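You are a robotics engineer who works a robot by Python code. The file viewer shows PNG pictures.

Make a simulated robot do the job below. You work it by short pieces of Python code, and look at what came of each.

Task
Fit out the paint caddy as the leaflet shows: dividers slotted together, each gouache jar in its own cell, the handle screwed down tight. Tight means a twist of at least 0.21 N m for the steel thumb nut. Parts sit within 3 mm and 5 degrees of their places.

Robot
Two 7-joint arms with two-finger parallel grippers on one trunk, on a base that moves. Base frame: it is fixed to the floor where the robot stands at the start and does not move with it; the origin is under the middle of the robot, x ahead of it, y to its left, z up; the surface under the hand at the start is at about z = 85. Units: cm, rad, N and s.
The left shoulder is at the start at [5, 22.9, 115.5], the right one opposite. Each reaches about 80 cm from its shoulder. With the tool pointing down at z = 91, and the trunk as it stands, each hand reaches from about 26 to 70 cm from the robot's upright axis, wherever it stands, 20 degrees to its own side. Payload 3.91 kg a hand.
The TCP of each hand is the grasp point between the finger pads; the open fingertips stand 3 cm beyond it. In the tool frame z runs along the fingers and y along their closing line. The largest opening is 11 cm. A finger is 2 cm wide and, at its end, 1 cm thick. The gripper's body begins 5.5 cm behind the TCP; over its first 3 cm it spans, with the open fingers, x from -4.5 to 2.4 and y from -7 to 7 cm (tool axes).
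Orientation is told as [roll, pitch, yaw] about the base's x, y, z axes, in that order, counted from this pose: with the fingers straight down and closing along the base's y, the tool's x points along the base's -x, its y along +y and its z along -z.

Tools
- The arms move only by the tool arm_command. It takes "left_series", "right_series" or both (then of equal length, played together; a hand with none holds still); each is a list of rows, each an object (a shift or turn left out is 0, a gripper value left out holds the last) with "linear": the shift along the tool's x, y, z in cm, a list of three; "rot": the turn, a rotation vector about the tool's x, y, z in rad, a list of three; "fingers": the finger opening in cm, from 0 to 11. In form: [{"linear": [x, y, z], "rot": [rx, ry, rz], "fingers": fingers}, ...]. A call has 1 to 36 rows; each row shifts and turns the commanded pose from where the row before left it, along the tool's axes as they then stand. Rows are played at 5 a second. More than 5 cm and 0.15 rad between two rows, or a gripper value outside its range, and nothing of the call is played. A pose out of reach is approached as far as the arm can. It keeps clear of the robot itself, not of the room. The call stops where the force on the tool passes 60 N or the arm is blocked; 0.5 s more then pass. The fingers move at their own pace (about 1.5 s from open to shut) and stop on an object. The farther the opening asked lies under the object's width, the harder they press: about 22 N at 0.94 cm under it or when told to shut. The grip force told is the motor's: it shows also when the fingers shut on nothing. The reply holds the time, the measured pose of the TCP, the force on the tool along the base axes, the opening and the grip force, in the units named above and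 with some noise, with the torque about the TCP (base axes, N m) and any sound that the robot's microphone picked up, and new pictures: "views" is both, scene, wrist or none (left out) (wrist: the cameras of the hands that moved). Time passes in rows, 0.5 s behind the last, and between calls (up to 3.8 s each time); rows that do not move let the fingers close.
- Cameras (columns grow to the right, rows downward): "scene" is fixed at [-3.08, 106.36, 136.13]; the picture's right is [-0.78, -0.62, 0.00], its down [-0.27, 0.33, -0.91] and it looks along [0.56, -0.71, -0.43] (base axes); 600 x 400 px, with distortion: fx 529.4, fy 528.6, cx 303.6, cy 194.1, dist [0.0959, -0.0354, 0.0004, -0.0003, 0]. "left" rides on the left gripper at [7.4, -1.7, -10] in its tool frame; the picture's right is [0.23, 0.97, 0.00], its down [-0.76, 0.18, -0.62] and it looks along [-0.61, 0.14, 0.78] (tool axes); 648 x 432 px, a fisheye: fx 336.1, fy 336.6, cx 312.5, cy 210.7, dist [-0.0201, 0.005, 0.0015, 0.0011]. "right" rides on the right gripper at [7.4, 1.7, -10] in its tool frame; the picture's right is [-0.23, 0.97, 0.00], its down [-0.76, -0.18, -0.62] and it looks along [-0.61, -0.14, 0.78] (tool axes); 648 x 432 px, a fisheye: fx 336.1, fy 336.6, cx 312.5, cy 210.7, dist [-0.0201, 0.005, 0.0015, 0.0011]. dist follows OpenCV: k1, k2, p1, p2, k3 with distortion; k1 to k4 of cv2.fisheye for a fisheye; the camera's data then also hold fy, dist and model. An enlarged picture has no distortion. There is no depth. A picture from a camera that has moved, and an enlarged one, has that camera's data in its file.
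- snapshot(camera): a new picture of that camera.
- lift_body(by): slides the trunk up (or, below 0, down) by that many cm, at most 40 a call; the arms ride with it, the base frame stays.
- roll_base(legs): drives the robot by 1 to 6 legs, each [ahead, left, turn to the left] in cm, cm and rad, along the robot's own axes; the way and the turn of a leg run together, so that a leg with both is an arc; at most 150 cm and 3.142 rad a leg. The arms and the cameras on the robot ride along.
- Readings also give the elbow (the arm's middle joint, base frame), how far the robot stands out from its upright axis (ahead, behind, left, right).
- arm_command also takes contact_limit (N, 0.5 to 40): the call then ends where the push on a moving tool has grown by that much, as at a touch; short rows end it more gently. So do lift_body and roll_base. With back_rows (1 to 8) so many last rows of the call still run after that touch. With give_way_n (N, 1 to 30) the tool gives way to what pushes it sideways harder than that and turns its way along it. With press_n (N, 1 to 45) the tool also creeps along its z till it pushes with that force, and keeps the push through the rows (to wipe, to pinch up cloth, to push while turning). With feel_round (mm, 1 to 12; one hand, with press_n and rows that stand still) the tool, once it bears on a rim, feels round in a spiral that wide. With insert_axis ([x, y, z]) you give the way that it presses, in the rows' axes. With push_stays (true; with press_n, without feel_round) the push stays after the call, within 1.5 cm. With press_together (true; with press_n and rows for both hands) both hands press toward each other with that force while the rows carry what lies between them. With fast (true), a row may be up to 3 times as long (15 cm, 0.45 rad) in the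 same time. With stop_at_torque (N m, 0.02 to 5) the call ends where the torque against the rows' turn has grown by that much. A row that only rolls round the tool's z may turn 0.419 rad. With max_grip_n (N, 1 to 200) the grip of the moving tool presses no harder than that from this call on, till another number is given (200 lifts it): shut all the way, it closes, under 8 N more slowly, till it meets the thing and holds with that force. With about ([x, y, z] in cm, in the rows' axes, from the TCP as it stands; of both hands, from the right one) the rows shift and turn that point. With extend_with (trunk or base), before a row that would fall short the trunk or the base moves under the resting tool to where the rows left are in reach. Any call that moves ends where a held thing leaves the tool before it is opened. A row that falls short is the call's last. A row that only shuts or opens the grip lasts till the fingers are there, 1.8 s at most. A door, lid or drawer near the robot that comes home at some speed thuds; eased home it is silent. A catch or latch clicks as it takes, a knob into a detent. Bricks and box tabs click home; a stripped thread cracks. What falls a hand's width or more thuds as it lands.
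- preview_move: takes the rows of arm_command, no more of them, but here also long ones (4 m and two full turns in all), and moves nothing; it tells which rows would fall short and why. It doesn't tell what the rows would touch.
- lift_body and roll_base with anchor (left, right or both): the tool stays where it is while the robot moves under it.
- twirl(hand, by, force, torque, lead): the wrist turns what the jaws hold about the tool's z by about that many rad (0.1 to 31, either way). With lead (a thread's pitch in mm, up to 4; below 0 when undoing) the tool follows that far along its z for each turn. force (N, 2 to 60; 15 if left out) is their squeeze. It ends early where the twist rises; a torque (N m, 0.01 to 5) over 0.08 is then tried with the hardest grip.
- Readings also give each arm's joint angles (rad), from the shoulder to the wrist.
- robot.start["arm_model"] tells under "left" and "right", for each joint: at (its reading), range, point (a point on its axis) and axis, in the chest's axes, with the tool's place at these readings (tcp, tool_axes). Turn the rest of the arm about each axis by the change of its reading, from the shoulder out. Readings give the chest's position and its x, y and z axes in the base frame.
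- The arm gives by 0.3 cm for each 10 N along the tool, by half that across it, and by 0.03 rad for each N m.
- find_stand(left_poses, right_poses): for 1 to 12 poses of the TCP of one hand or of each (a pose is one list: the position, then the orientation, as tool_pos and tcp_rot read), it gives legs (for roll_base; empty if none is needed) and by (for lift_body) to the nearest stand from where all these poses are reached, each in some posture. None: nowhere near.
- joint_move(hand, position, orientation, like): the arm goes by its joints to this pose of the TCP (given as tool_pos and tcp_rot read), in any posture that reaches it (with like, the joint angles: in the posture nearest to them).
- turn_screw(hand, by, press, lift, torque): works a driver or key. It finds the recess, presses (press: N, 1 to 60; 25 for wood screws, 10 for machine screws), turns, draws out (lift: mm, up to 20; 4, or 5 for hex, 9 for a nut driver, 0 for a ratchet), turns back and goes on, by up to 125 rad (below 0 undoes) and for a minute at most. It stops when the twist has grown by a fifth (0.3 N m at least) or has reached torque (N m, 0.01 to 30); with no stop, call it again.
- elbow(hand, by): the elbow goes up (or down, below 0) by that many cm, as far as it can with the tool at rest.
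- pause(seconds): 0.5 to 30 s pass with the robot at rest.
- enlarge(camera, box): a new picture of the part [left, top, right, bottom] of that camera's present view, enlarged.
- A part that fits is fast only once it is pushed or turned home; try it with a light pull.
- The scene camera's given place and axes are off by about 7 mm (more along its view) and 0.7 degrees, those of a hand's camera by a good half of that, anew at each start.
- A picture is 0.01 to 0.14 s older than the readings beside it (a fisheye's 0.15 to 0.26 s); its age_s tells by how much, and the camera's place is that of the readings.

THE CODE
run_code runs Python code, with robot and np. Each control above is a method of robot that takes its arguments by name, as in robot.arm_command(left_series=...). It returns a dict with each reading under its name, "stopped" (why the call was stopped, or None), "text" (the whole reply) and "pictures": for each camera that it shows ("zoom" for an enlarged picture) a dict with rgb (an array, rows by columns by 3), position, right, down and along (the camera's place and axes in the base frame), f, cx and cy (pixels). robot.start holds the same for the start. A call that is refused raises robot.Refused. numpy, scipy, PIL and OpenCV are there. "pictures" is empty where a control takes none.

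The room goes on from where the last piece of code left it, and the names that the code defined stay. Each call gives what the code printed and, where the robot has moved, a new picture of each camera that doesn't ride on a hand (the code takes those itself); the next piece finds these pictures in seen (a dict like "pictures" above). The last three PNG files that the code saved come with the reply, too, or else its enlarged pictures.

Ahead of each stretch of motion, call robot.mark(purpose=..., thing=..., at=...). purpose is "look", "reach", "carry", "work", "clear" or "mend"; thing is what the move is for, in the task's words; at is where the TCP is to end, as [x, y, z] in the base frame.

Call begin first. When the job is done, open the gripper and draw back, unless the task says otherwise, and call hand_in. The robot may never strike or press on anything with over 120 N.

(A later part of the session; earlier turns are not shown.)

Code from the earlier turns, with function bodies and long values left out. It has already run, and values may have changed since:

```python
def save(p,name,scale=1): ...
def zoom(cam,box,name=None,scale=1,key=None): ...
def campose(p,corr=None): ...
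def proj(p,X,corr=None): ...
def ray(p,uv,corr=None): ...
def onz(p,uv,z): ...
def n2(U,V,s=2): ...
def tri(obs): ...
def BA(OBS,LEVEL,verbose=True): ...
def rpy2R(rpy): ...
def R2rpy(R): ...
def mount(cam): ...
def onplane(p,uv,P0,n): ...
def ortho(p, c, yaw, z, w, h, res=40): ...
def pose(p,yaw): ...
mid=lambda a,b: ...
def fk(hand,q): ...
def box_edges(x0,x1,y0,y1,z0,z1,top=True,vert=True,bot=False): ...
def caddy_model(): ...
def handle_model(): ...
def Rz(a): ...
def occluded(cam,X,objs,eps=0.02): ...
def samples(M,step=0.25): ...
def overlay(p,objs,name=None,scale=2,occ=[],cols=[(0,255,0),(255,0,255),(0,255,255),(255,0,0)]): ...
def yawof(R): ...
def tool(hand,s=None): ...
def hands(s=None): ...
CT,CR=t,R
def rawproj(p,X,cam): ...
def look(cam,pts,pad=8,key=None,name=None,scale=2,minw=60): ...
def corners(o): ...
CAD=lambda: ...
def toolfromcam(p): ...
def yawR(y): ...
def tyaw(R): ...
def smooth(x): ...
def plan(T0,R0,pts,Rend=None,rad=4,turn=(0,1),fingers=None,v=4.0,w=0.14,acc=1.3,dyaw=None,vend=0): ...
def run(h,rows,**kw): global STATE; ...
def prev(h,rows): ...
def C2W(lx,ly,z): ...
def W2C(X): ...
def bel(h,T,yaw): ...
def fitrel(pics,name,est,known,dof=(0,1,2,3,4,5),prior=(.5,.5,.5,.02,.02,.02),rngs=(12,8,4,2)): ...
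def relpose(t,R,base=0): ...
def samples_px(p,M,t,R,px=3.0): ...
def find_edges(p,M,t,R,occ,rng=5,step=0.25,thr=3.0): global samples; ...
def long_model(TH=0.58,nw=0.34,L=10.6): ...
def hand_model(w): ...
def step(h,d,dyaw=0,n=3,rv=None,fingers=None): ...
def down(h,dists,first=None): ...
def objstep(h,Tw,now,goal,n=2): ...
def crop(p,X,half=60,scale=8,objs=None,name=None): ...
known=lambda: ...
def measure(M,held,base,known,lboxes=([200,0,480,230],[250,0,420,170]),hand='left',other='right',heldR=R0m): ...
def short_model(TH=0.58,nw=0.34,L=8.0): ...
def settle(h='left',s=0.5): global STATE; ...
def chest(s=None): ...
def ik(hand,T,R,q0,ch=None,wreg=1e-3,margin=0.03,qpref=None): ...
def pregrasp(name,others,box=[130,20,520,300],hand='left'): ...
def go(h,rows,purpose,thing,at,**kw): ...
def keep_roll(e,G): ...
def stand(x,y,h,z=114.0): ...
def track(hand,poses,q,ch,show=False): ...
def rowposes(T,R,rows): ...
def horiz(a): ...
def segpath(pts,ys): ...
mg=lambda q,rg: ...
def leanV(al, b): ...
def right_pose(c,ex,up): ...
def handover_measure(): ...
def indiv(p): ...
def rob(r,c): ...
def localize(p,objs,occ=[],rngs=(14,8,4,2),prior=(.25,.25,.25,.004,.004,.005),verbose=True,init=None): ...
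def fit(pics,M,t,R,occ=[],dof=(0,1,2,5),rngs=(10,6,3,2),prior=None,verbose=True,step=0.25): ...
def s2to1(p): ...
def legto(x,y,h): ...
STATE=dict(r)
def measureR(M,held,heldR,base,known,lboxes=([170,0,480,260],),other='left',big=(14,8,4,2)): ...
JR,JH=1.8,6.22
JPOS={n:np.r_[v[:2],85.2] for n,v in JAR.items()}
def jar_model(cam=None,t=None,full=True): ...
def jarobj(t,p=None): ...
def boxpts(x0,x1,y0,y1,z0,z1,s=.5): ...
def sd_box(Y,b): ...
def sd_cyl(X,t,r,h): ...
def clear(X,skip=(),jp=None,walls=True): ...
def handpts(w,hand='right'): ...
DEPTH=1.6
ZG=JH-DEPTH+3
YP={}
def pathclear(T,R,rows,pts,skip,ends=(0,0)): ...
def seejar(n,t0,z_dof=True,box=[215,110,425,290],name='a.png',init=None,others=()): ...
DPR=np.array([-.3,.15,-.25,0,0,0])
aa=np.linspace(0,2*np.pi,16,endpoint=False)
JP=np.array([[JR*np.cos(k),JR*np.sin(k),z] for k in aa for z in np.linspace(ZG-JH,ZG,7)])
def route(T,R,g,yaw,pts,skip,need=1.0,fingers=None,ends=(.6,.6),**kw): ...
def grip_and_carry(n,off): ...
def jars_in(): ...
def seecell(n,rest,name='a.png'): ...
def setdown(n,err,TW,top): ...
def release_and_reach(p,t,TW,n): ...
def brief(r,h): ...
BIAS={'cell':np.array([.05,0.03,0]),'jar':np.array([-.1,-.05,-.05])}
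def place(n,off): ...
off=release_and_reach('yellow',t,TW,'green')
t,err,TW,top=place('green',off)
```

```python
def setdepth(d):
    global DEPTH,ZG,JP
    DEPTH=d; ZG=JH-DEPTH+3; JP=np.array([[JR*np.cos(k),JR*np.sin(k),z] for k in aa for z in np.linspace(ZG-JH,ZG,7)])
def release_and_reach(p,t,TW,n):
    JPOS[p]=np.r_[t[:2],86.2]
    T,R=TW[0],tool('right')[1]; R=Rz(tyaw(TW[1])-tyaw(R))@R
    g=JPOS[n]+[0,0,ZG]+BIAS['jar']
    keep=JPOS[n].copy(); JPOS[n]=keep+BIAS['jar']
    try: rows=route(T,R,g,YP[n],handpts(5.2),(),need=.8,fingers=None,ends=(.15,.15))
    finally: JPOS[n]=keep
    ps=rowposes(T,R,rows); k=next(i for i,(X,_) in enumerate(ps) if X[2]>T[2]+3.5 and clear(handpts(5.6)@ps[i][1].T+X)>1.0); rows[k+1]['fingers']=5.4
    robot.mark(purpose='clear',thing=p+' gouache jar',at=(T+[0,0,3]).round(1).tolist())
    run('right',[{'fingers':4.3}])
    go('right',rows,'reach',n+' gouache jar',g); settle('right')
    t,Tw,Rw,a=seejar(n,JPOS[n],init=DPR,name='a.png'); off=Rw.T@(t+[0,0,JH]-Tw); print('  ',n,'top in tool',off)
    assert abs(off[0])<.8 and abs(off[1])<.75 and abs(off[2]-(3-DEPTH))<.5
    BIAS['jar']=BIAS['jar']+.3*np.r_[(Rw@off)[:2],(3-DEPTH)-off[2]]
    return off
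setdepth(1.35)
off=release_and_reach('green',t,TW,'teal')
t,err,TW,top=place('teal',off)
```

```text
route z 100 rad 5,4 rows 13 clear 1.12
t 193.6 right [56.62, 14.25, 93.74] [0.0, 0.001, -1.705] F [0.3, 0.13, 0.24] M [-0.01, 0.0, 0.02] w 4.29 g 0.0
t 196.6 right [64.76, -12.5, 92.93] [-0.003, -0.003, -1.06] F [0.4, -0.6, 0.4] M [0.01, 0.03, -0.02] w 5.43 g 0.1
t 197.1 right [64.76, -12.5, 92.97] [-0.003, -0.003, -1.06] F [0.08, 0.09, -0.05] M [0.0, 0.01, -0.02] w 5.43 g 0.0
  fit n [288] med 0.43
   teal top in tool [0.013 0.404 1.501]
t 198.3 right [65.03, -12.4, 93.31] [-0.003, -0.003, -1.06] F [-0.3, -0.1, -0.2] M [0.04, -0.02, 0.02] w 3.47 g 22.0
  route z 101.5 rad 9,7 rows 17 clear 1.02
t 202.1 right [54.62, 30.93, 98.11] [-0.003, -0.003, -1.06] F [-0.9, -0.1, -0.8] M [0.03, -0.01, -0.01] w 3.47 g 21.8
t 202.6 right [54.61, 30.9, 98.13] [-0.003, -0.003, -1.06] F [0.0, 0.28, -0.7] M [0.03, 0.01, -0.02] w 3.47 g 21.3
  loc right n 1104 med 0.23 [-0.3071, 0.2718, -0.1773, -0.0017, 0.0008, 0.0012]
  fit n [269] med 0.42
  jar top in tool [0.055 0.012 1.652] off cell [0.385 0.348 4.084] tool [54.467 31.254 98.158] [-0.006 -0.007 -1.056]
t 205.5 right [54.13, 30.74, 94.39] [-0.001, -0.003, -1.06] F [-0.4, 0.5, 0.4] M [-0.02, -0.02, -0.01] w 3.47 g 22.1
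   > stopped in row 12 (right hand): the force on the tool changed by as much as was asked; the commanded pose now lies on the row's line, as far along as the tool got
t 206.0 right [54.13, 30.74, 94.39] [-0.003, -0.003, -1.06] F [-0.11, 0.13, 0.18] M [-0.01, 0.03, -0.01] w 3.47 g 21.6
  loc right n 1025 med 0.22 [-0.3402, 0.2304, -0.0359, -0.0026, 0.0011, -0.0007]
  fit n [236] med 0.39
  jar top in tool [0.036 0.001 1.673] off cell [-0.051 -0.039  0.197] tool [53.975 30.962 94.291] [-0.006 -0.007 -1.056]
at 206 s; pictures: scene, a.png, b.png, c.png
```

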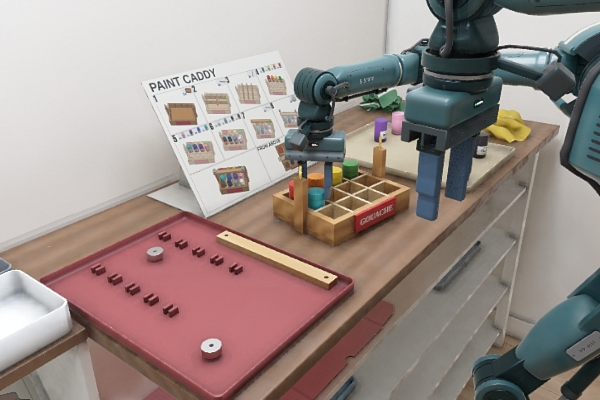

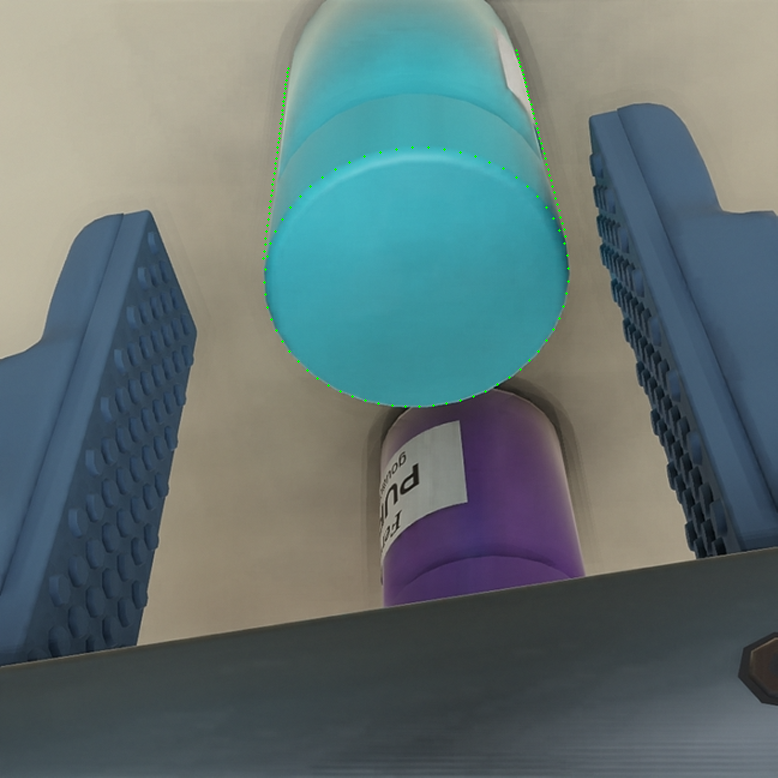

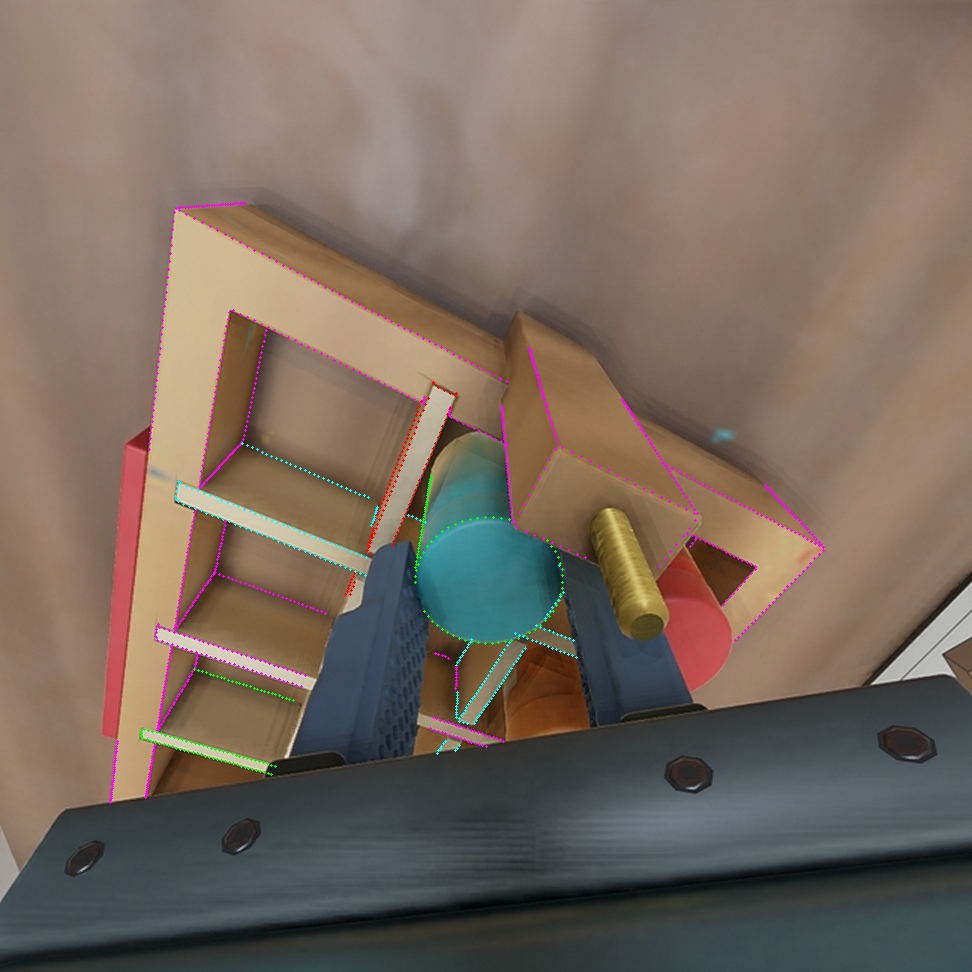

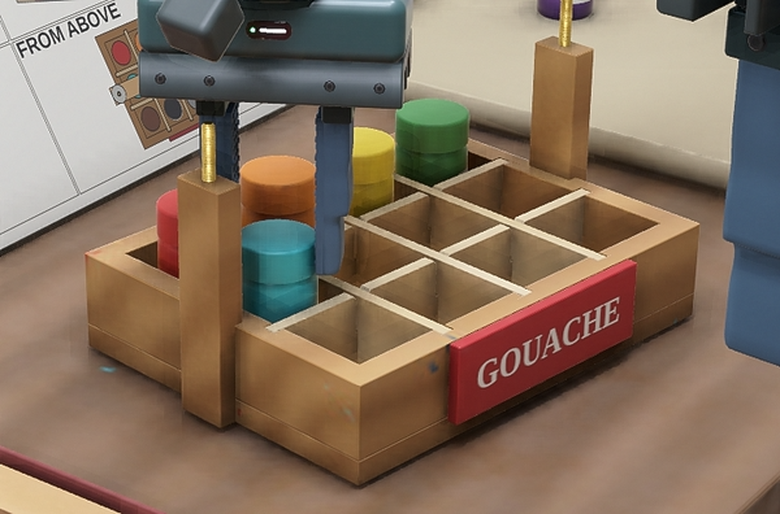

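```python
setdepth(1.55)
off=release_and_reach('teal',t,TW,'blue'); print(STATE['right_joint angles'],STATE['right_elbow'])
t,err,TW,top=place('blue',off)
```

```text
route z 101.5 rad 5,4 rows 17 clear 0.87
t 206.6 right [54.0, 30.87, 94.19] [-0.003, -0.003, -1.06] F [0.07, -0.06, 0.04] M [0.01, -0.02, 0.0] w 4.25 g 0.0
t 210.4 right [39.54, -7.21, 92.79] [0.002, -0.001, -0.955] F [-0.5, 0.1, 0.1] M [0.01, -0.02, -0.01] w 5.38 g 0.0
t 210.9 right [39.54, -7.21, 92.8] [0.004, -0.001, -0.955] F [-0.26, -0.34, 0.4] M [-0.02, 0.04, -0.01] w 5.38 g 0.1
  fit n [295] med 0.42
   blue top in tool [0.035 0.088 1.28 ]
[1.426, 1.829, -1.515, 2.482, -1.616, 1.487, -0.995] [26.52, -34.39, 114.19]
t 212.3 right [39.66, -7.05, 92.91] [0.002, 0.002, -0.953] F [0.2, 0.2, 0.0] M [-0.01, 0.0, 0.0] w 3.5 g 21.7
  route z 106 rad 9,7 rows 16 clear 1.28
t 215.9 right [53.09, 25.8, 97.84] [0.002, 0.0, -0.954] F [0.1, -0.7, -1.3] M [0.01, -0.02, 0.0] w 3.5 g 21.8
t 216.4 right [53.08, 25.8, 97.86] [0.002, 0.0, -0.954] F [-0.14, 0.28, -0.79] M [0.02, -0.03, -0.01] w 3.5 g 22.0
  loc right n 1642 med 0.3 [-0.229, 0.1851, -0.0741, -0.0005, 0.0002, -0.0014]
  fit n [217] med 0.32
  jar top in tool [-0.04  -0.004  1.432] off cell [-0.081 -0.011  4.052] tool [53.098 25.912 97.905] [-0.001 -0.002 -0.951]
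t 219.8 right [53.16, 25.68, 93.86] [0.004, 0.0, -0.954] F [-0.1, 0.3, 0.5] M [0.03, 0.01, -0.05] w 3.5 g 21.9
   > stopped in row 15 (right hand): the force on the tool changed by as much as was asked; the commanded pose now lies on the row's line, as far along as the tool got
t 220.3 right [53.16, 25.68, 93.86] [0.004, 0.0, -0.954] F [-0.03, 0.14, 0.55] M [0.02, -0.03, -0.01] w 3.5 g 21.8
  loc right n 1779 med 0.3 [-0.3022, 0.2512, -0.1228, -0.0003, 0.0018, 0.0004]
  fit n [275] med 0.48
  jar top in tool [0.077 0.019 1.291] off cell [-0.122 -0.03   0.213] tool [53.105 25.79  93.925] [-0.001 -0.    -0.951]
at 220 s; pictures: scene, a.png, b.png, c.png
```

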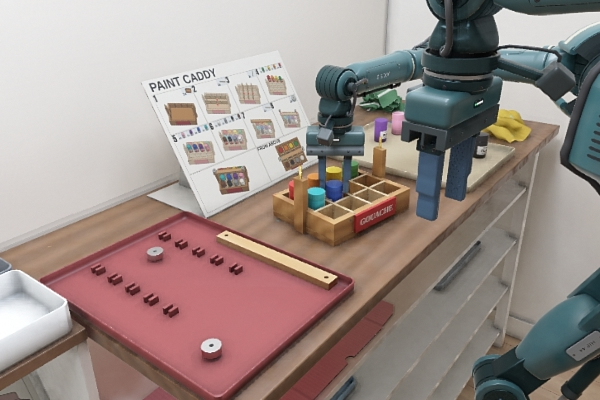

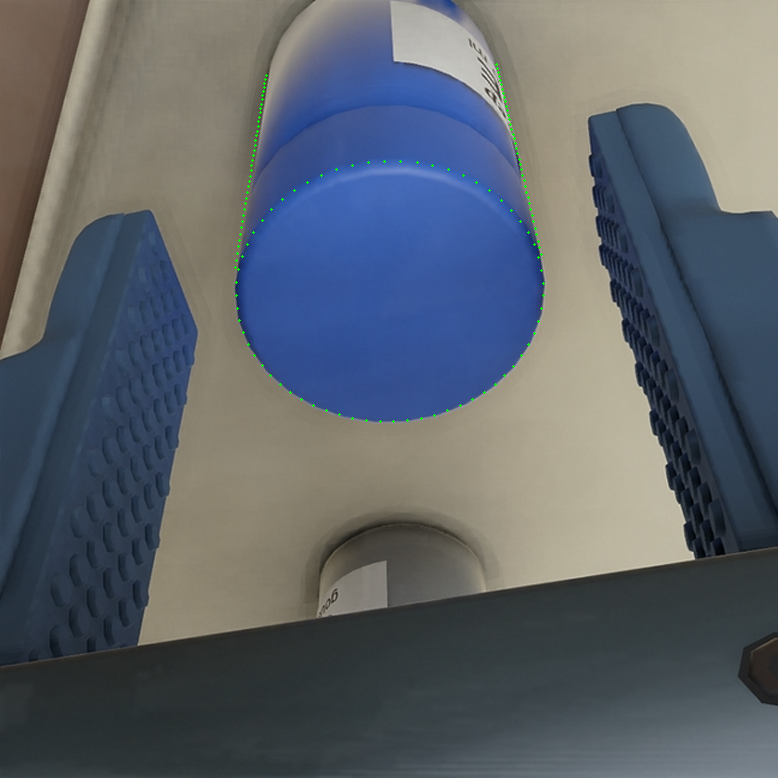

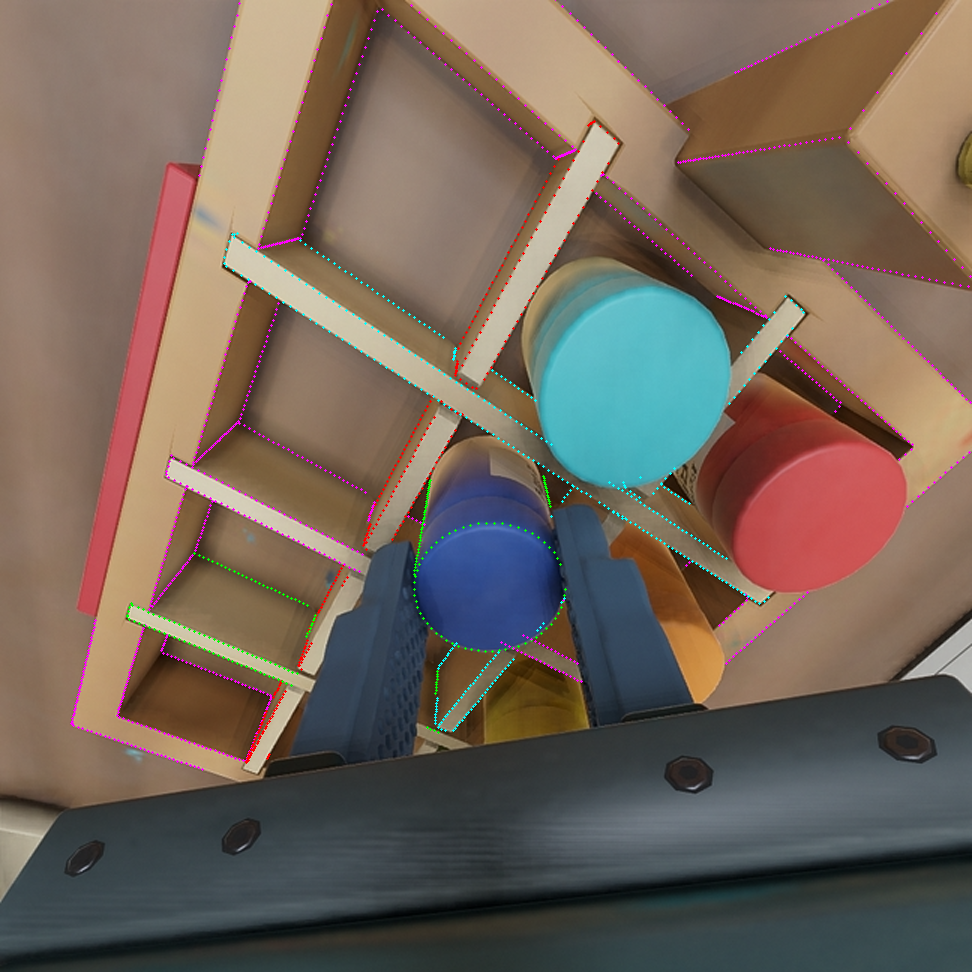

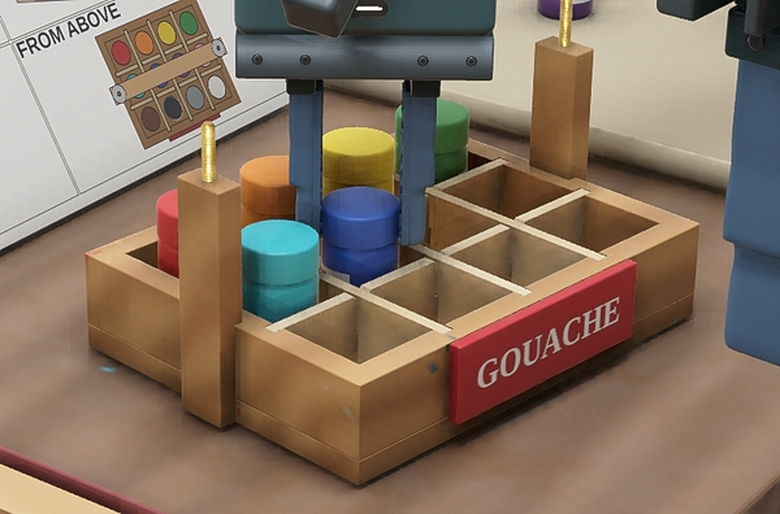

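```python
print(DEPTH,ZG,JH,JR)
setdepth(1.55)
off=release_and_reach('blue',t,TW,'purple'); t,err,TW,top=place('purple',off)
```

```text
1.55 7.67 6.22 1.8
  route z 100 rad 5,4 rows 18 clear 1.37
t 220.9 right [53.15, 25.68, 93.85] [0.004, 0.0, -0.954] F [-0.14, -0.2, 0.27] M [0.0, -0.01, -0.02] w 4.33 g 0.0
t 225.0 right [68.67, -19.53, 93.08] [-0.003, -0.003, -0.953] F [0.5, 0.7, 0.5] M [0.02, 0.02, 0.02] w 5.38 g 0.1
t 225.5 right [68.68, -19.53, 93.03] [-0.003, -0.003, -0.953] F [0.16, -0.26, -0.13] M [-0.02, 0.02, 0.02] w 5.38 g 0.1
  fit n [262] med 0.41
   purple top in tool [-0.201  0.086  1.651]
t 226.8 right [68.72, -19.49, 92.73] [-0.003, -0.003, -0.953] F [0.1, -0.2, 1.0] M [-0.02, 0.0, -0.02] w 3.48 g 22.1
  route z 101.5 rad 9,7 rows 16 clear 1.06
t 230.4 right [52.33, 20.5, 97.86] [-0.003, -0.003, -0.953] F [-0.1, 0.5, -0.9] M [-0.01, 0.04, -0.02] w 3.48 g 21.9
t 230.9 right [52.32, 20.5, 97.87] [-0.003, -0.003, -0.953] F [-0.33, 0.33, -0.57] M [0.01, 0.03, 0.01] w 3.48 g 21.8
  loc right n 1632 med 0.28 [-0.2041, 0.261, -0.0226, -0.0005, 0.001, -0.002]
  fit n [235] med 0.47
  jar top in tool [-0.067 -0.046  1.4  ] off cell [-0.054 -0.133  4.21 ] tool [52.317 20.708 98.03 ] [-0.008 -0.006 -0.949]
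t 234.1 right [52.48, 20.55, 93.75] [-0.003, -0.003, -0.953] F [0.4, -0.3, 0.2] M [-0.02, 0.0, -0.03] w 3.48 g 21.9
   > stopped in row 14 (right hand): the force on the tool changed by as much as was asked; the commanded pose now lies on the row's line, as far along as the tool got
t 234.6 right [52.48, 20.55, 93.75] [-0.003, -0.003, -0.953] F [0.06, -0.11, -0.11] M [0.0, 0.0, 0.02] w 3.48 g 22.3
  loc right n 1704 med 0.34 [-0.2417, 0.295, -0.076, -0.0026, 0.0017, -0.0019]
  fit n [250] med 0.42
  jar top in tool [ 0.069 -0.003  1.233] off cell [0.076 0.033 0.142] tool [52.516 20.716 93.797] [-0.009 -0.006 -0.95 ]
at 235 s; pictures: scene, a.png, b.png, c.png
```

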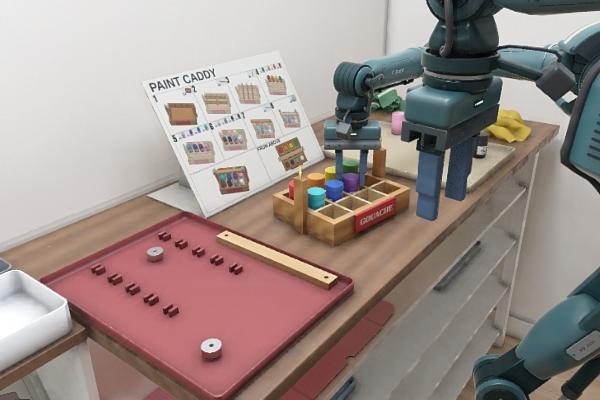

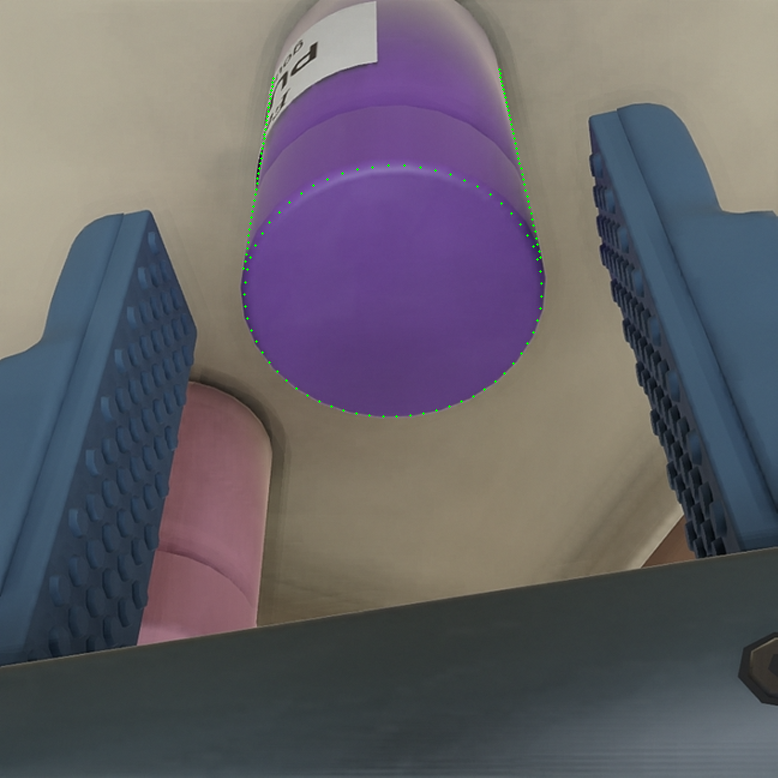

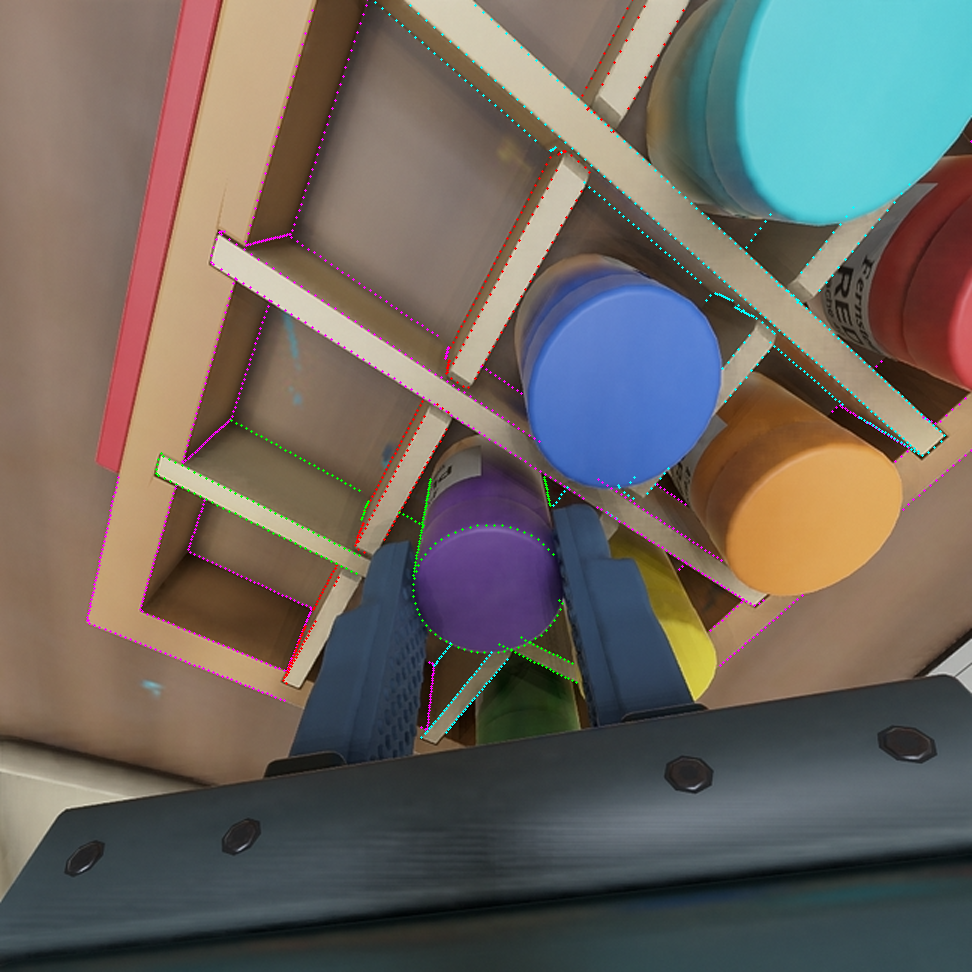

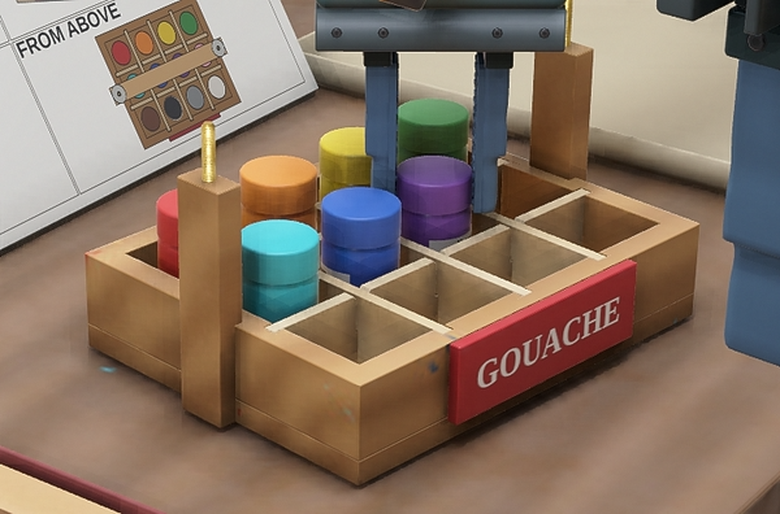

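```python
setdepth(1.35)
off=release_and_reach('purple',t,TW,'pink'); t,err,TW,top=place('pink',off)
```

```text
route z 103 rad 7,5 rows 20 clear 1.06
t 235.2 right [52.48, 20.55, 93.75] [-0.003, -0.003, -0.953] F [0.08, 0.24, 0.36] M [-0.03, -0.02, 0.01] w 4.3 g 0.1
t 239.6 right [68.26, -27.76, 92.85] [0.002, 0.007, -1.052] F [-0.9, -0.2, -0.6] M [-0.01, -0.01, 0.01] w 5.39 g 0.1
t 240.1 right [68.25, -27.74, 92.87] [0.002, 0.007, -1.052] F [-0.16, 0.06, -0.26] M [-0.01, -0.01, 0.0] w 5.39 g 0.0
  fit n [252] med 0.37
   pink top in tool [-0.13  -0.277  1.469]
t 241.5 right [68.01, -28.09, 93.0] [0.002, 0.007, -1.052] F [0.1, 0.4, -1.1] M [0.01, 0.0, 0.01] w 3.51 g 22.1
  route z 109 rad 9,7 rows 20 clear 0.65
t 245.9 right [51.25, 15.2, 98.1] [-0.001, -0.004, -1.052] F [0.2, -0.1, -0.9] M [0.0, 0.03, 0.04] w 3.51 g 22.4
t 246.4 right [51.25, 15.2, 98.1] [-0.001, -0.004, -1.052] F [0.24, -0.12, -0.49] M [-0.01, -0.01, 0.02] w 3.51 g 22.1
  loc right n 1491 med 0.3 [-0.2431, 0.3142, -0.1092, -0.0048, 0.002, -0.0009]
  fit n [229] med 0.44
  jar top in tool [ 0.109 -0.001  1.376] off cell [-0.344 -0.099  4.367] tool [51.279 15.477 98.165] [-0.007 -0.008 -1.05 ]
t 249.1 right [51.56, 15.18, 93.95] [-0.001, -0.004, -1.052] F [-0.3, -0.2, 1.4] M [-0.01, 0.01, 0.04] w 3.51 g 22.2
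   > stopped in row 11 (right hand): the force on the tool changed by as much as was asked; the commanded pose now lies on the row's line, as far along as the tool got
t 249.6 right [51.57, 15.18, 93.95] [-0.001, -0.004, -1.052] F [-0.2, 0.18, -0.12] M [0.02, 0.01, -0.01] w 3.51 g 22.2
  loc right n 1545 med 0.34 [-0.2864, 0.2611, -0.1329, -0.0026, 0.0005, -0.0005]
  fit n [229] med 0.45
  jar top in tool [ 0.099 -0.003  1.39 ] off cell [ 0.013 -0.066  0.261] tool [51.635 15.46  94.073] [-0.006 -0.006 -1.05 ]
at 250 s; pictures: scene, a.png, b.png, c.png
```

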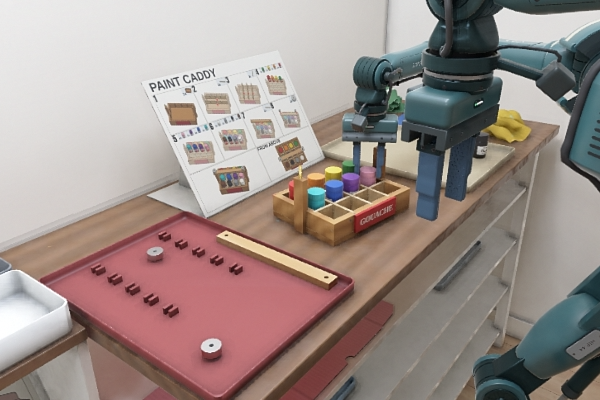

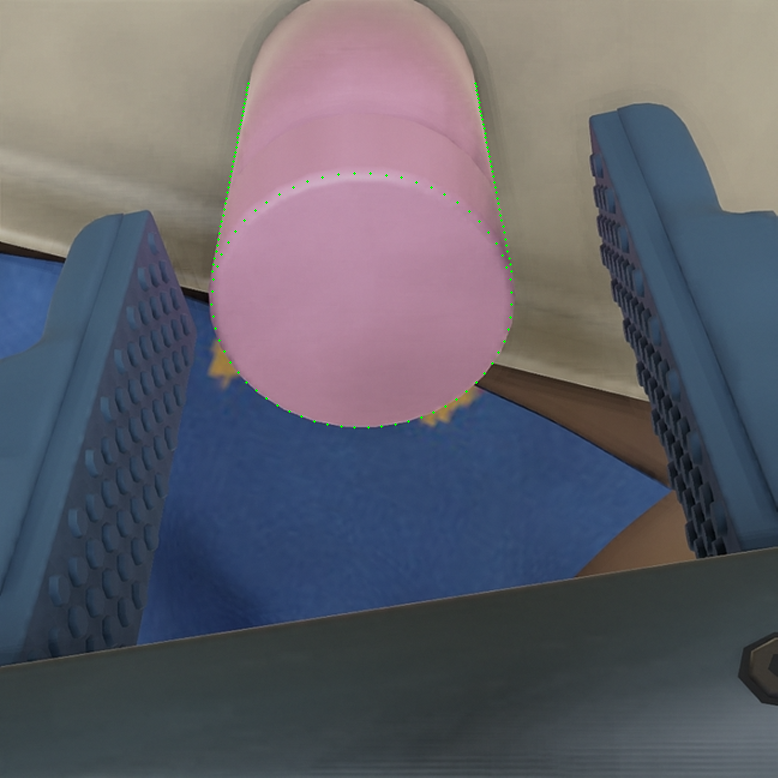

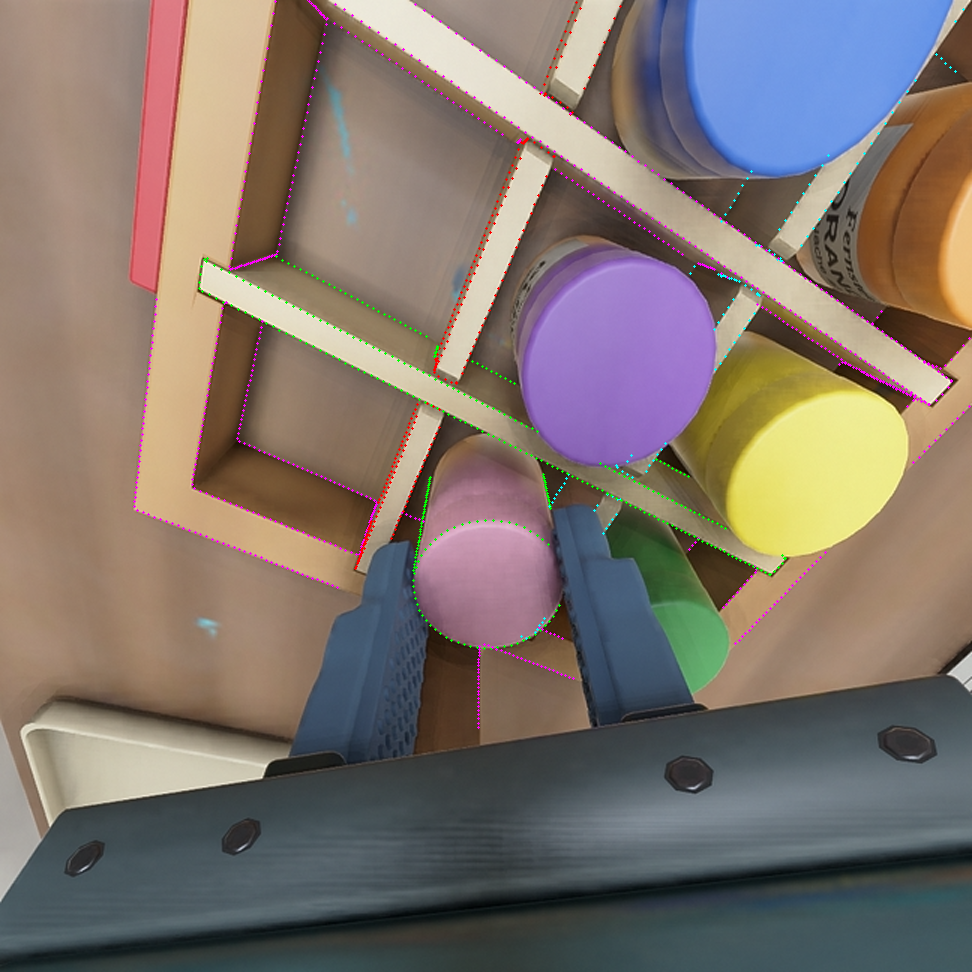

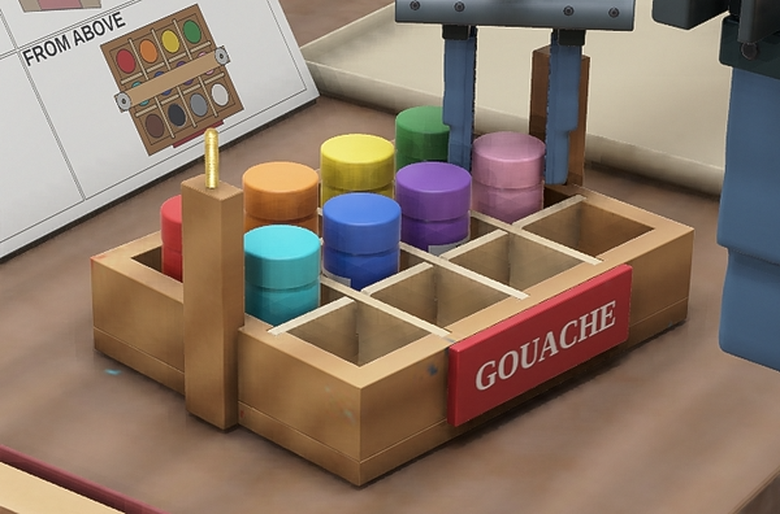

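```python
setdepth(1.55)
off=release_and_reach('pink',t,TW,'brown'); t,err,TW,top=place('brown',off)
```

```text
route z 104.5 rad 5,4 rows 18 clear 0.84
t 250.2 right [51.67, 15.32, 93.96] [-0.001, -0.004, -1.052] F [0.25, -0.09, -0.07] M [-0.01, 0.01, -0.01] w 4.34 g 0.1
t 254.2 right [57.36, -25.07, 92.7] [-0.001, -0.001, -0.507] F [-0.6, 0.2, 0.1] M [0.03, 0.01, 0.0] w 5.38 g 0.1
t 254.7 right [57.37, -25.07, 92.66] [0.001, -0.001, -0.507] F [0.29, -0.03, -0.11] M [-0.02, -0.01, 0.0] w 5.38 g 0.1
  fit n [276] med 0.4
   brown top in tool [-0.248 -0.121  1.369]
t 255.5 right [57.52, -25.27, 92.72] [0.001, 0.0, -0.507] F [-1.3, -0.1, -0.3] M [0.02, 0.0, -0.05] w 3.48 g 22.0
  route z 109 rad 9,7 rows 23 clear 2.43
t 260.7 right [48.97, 31.34, 97.84] [0.001, -0.001, -0.507] F [-0.1, 1.0, -1.0] M [-0.03, -0.02, 0.01] w 3.51 g 22.4
t 261.2 right [48.96, 31.33, 97.89] [0.001, -0.001, -0.507] F [0.02, 0.14, -0.6] M [-0.01, -0.02, 0.0] w 3.51 g 22.7
  loc right n 754 med 0.17 [-0.3394, 0.1769, -0.0862, -0.0005, -0.0011, 0.0002]
  fit n [280] med 0.36
  jar top in tool [-0.115 -0.045  1.379] off cell [ 0.144 -0.469  4.126] tool [48.861 31.435 97.926] [-0.002 -0.005 -0.502]
t 264.7 right [49.06, 31.78, 93.71] [0.001, -0.001, -0.507] F [0.2, -0.2, 0.5] M [-0.02, -0.01, -0.01] w 3.51 g 21.8
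   > stopped in row 15 (right hand): the force on the tool changed by as much as was asked; the commanded pose now lies on the row's line, as far along as the tool got
t 265.2 right [49.06, 31.77, 93.71] [0.001, -0.001, -0.507] F [-0.09, 0.52, -0.2] M [0.02, 0.01, -0.01] w 3.51 g 21.9
  loc right n 584 med 0.17 [-0.2415, 0.2158, -0.0063, -0.0007, -0.0012, -0.0013]
  fit n [286] med 0.41
  jar top in tool [-0.11  -0.04   1.363] off cell [ 0.069  0.007 -0.024] tool [48.863 31.911 93.76 ] [-0.002 -0.005 -0.503]
at 265 s; pictures: scene, a.png, b.png, c.png
```

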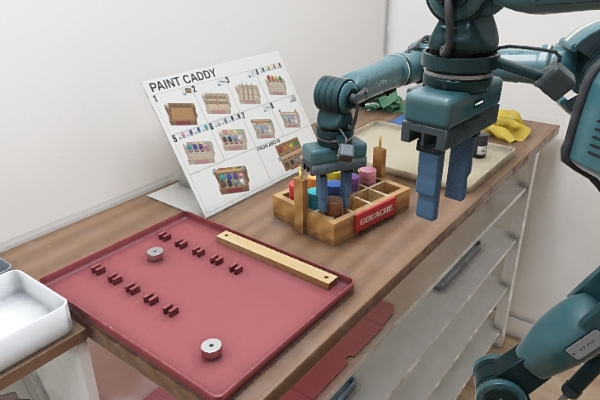

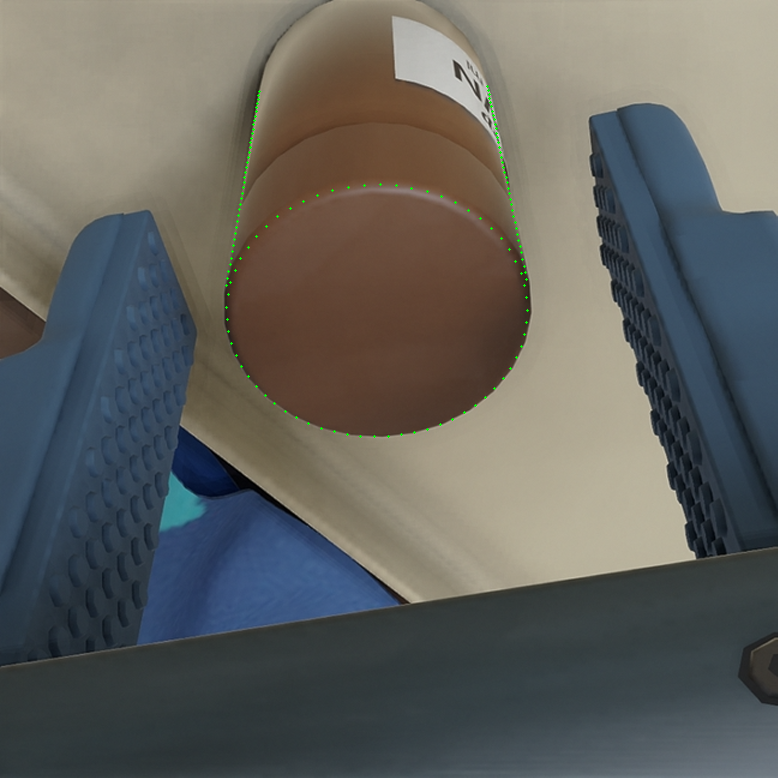

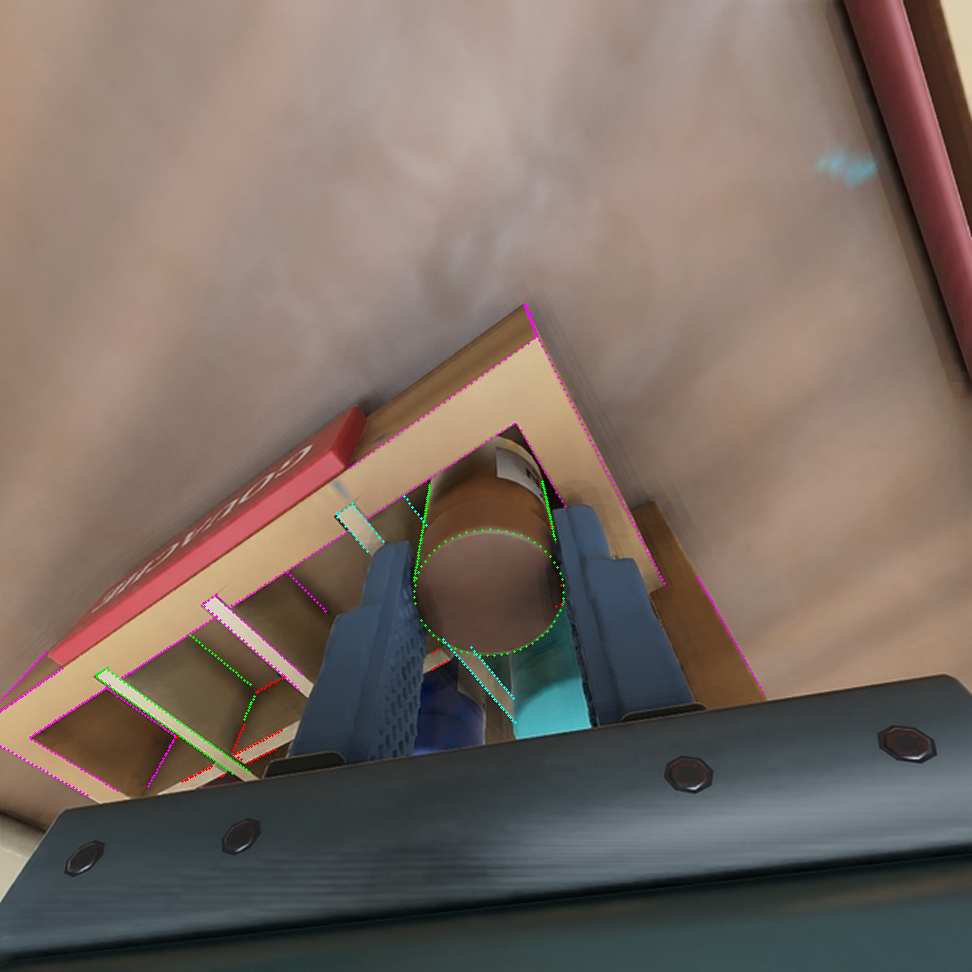

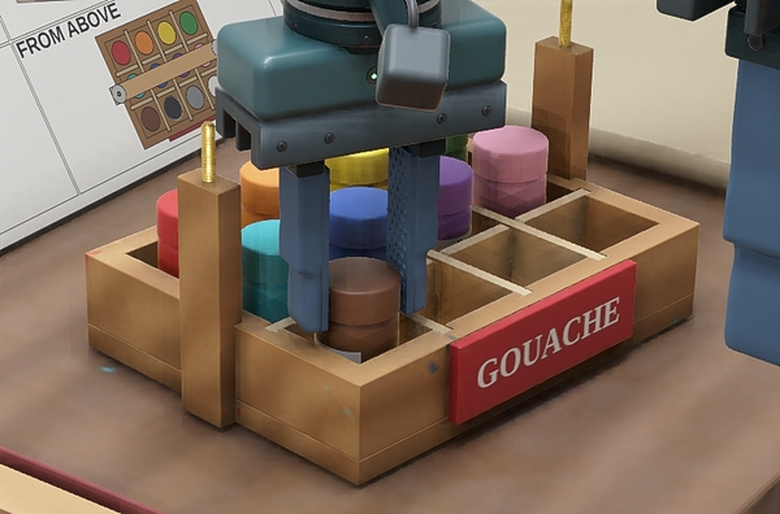

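```python
off=release_and_reach('brown',t,TW,'black'); t,err,TW,top=place('black',off)
```

```text
route z 100 rad 3.5,3 rows 20 clear 0.80
t 265.9 right [49.07, 31.77, 93.71] [0.001, -0.001, -0.507] F [0.04, -0.25, 0.05] M [0.04, -0.04, -0.02] w 4.28 g 0.1
t 270.2 right [42.59, -24.16, 92.87] [0.0, 0.003, -0.953] F [0.2, 0.2, -0.2] M [-0.01, 0.02, 0.04] w 5.39 g 0.0
t 270.7 right [42.61, -24.15, 92.91] [0.0, 0.003, -0.953] F [-0.54, -0.35, -0.04] M [0.01, -0.04, -0.03] w 5.39 g 0.1
  fit n [291] med 0.44
   black top in tool [ 0.349 -0.26   1.577]
t 272.0 right [42.1, -23.97, 92.58] [0.0, 0.003, -0.953] F [0.0, 0.2, 0.6] M [-0.01, -0.03, -0.01] w 3.53 g 21.8
  route z 101.5 rad 7,5 rows 18 clear 1.37
t 276.0 right [47.82, 26.74, 97.59] [0.0, 0.003, -0.953] F [0.2, -0.5, -0.5] M [0.02, 0.01, 0.0] w 3.52 g 21.8
t 276.5 right [47.81, 26.72, 97.6] [0.0, 0.003, -0.953] F [-0.13, -0.17, -0.47] M [0.01, 0.01, 0.02] w 3.52 g 21.7
  loc right n 912 med 0.22 [-0.3352, 0.3723, -0.0958, -0.0033, 0.0001, -0.0004]
  fit n [254] med 0.61
  jar top in tool [ 0.03  -0.03   1.311] off cell [-0.351  0.142  3.861] tool [47.786 26.88  97.593] [-0.007 -0.002 -0.949]
t 280.0 right [48.23, 26.52, 93.78] [0.0, 0.003, -0.953] F [0.5, 0.2, -0.3] M [0.0, 0.01, -0.02] w 3.52 g 21.8
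   > stopped in row 15 (right hand): the force on the tool changed by as much as was asked; the commanded pose now lies on the row's line, as far along as the tool got
t 280.5 right [48.23, 26.52, 93.78] [0.0, 0.003, -0.953] F [-0.22, -0.25, 0.59] M [0.0, -0.02, 0.01] w 3.52 g 22.1
  loc right n 882 med 0.26 [-0.3565, 0.31, -0.116, -0.001, 0.0017, -0.0]
  fit n [255] med 0.4
  jar top in tool [ 0.014 -0.052  1.362] off cell [ 0.014 -0.006 -0.024] tool [48.133 26.702 93.759] [-0.007 -0.001 -0.949]
at 281 s; pictures: scene, a.png, b.png, c.png
```

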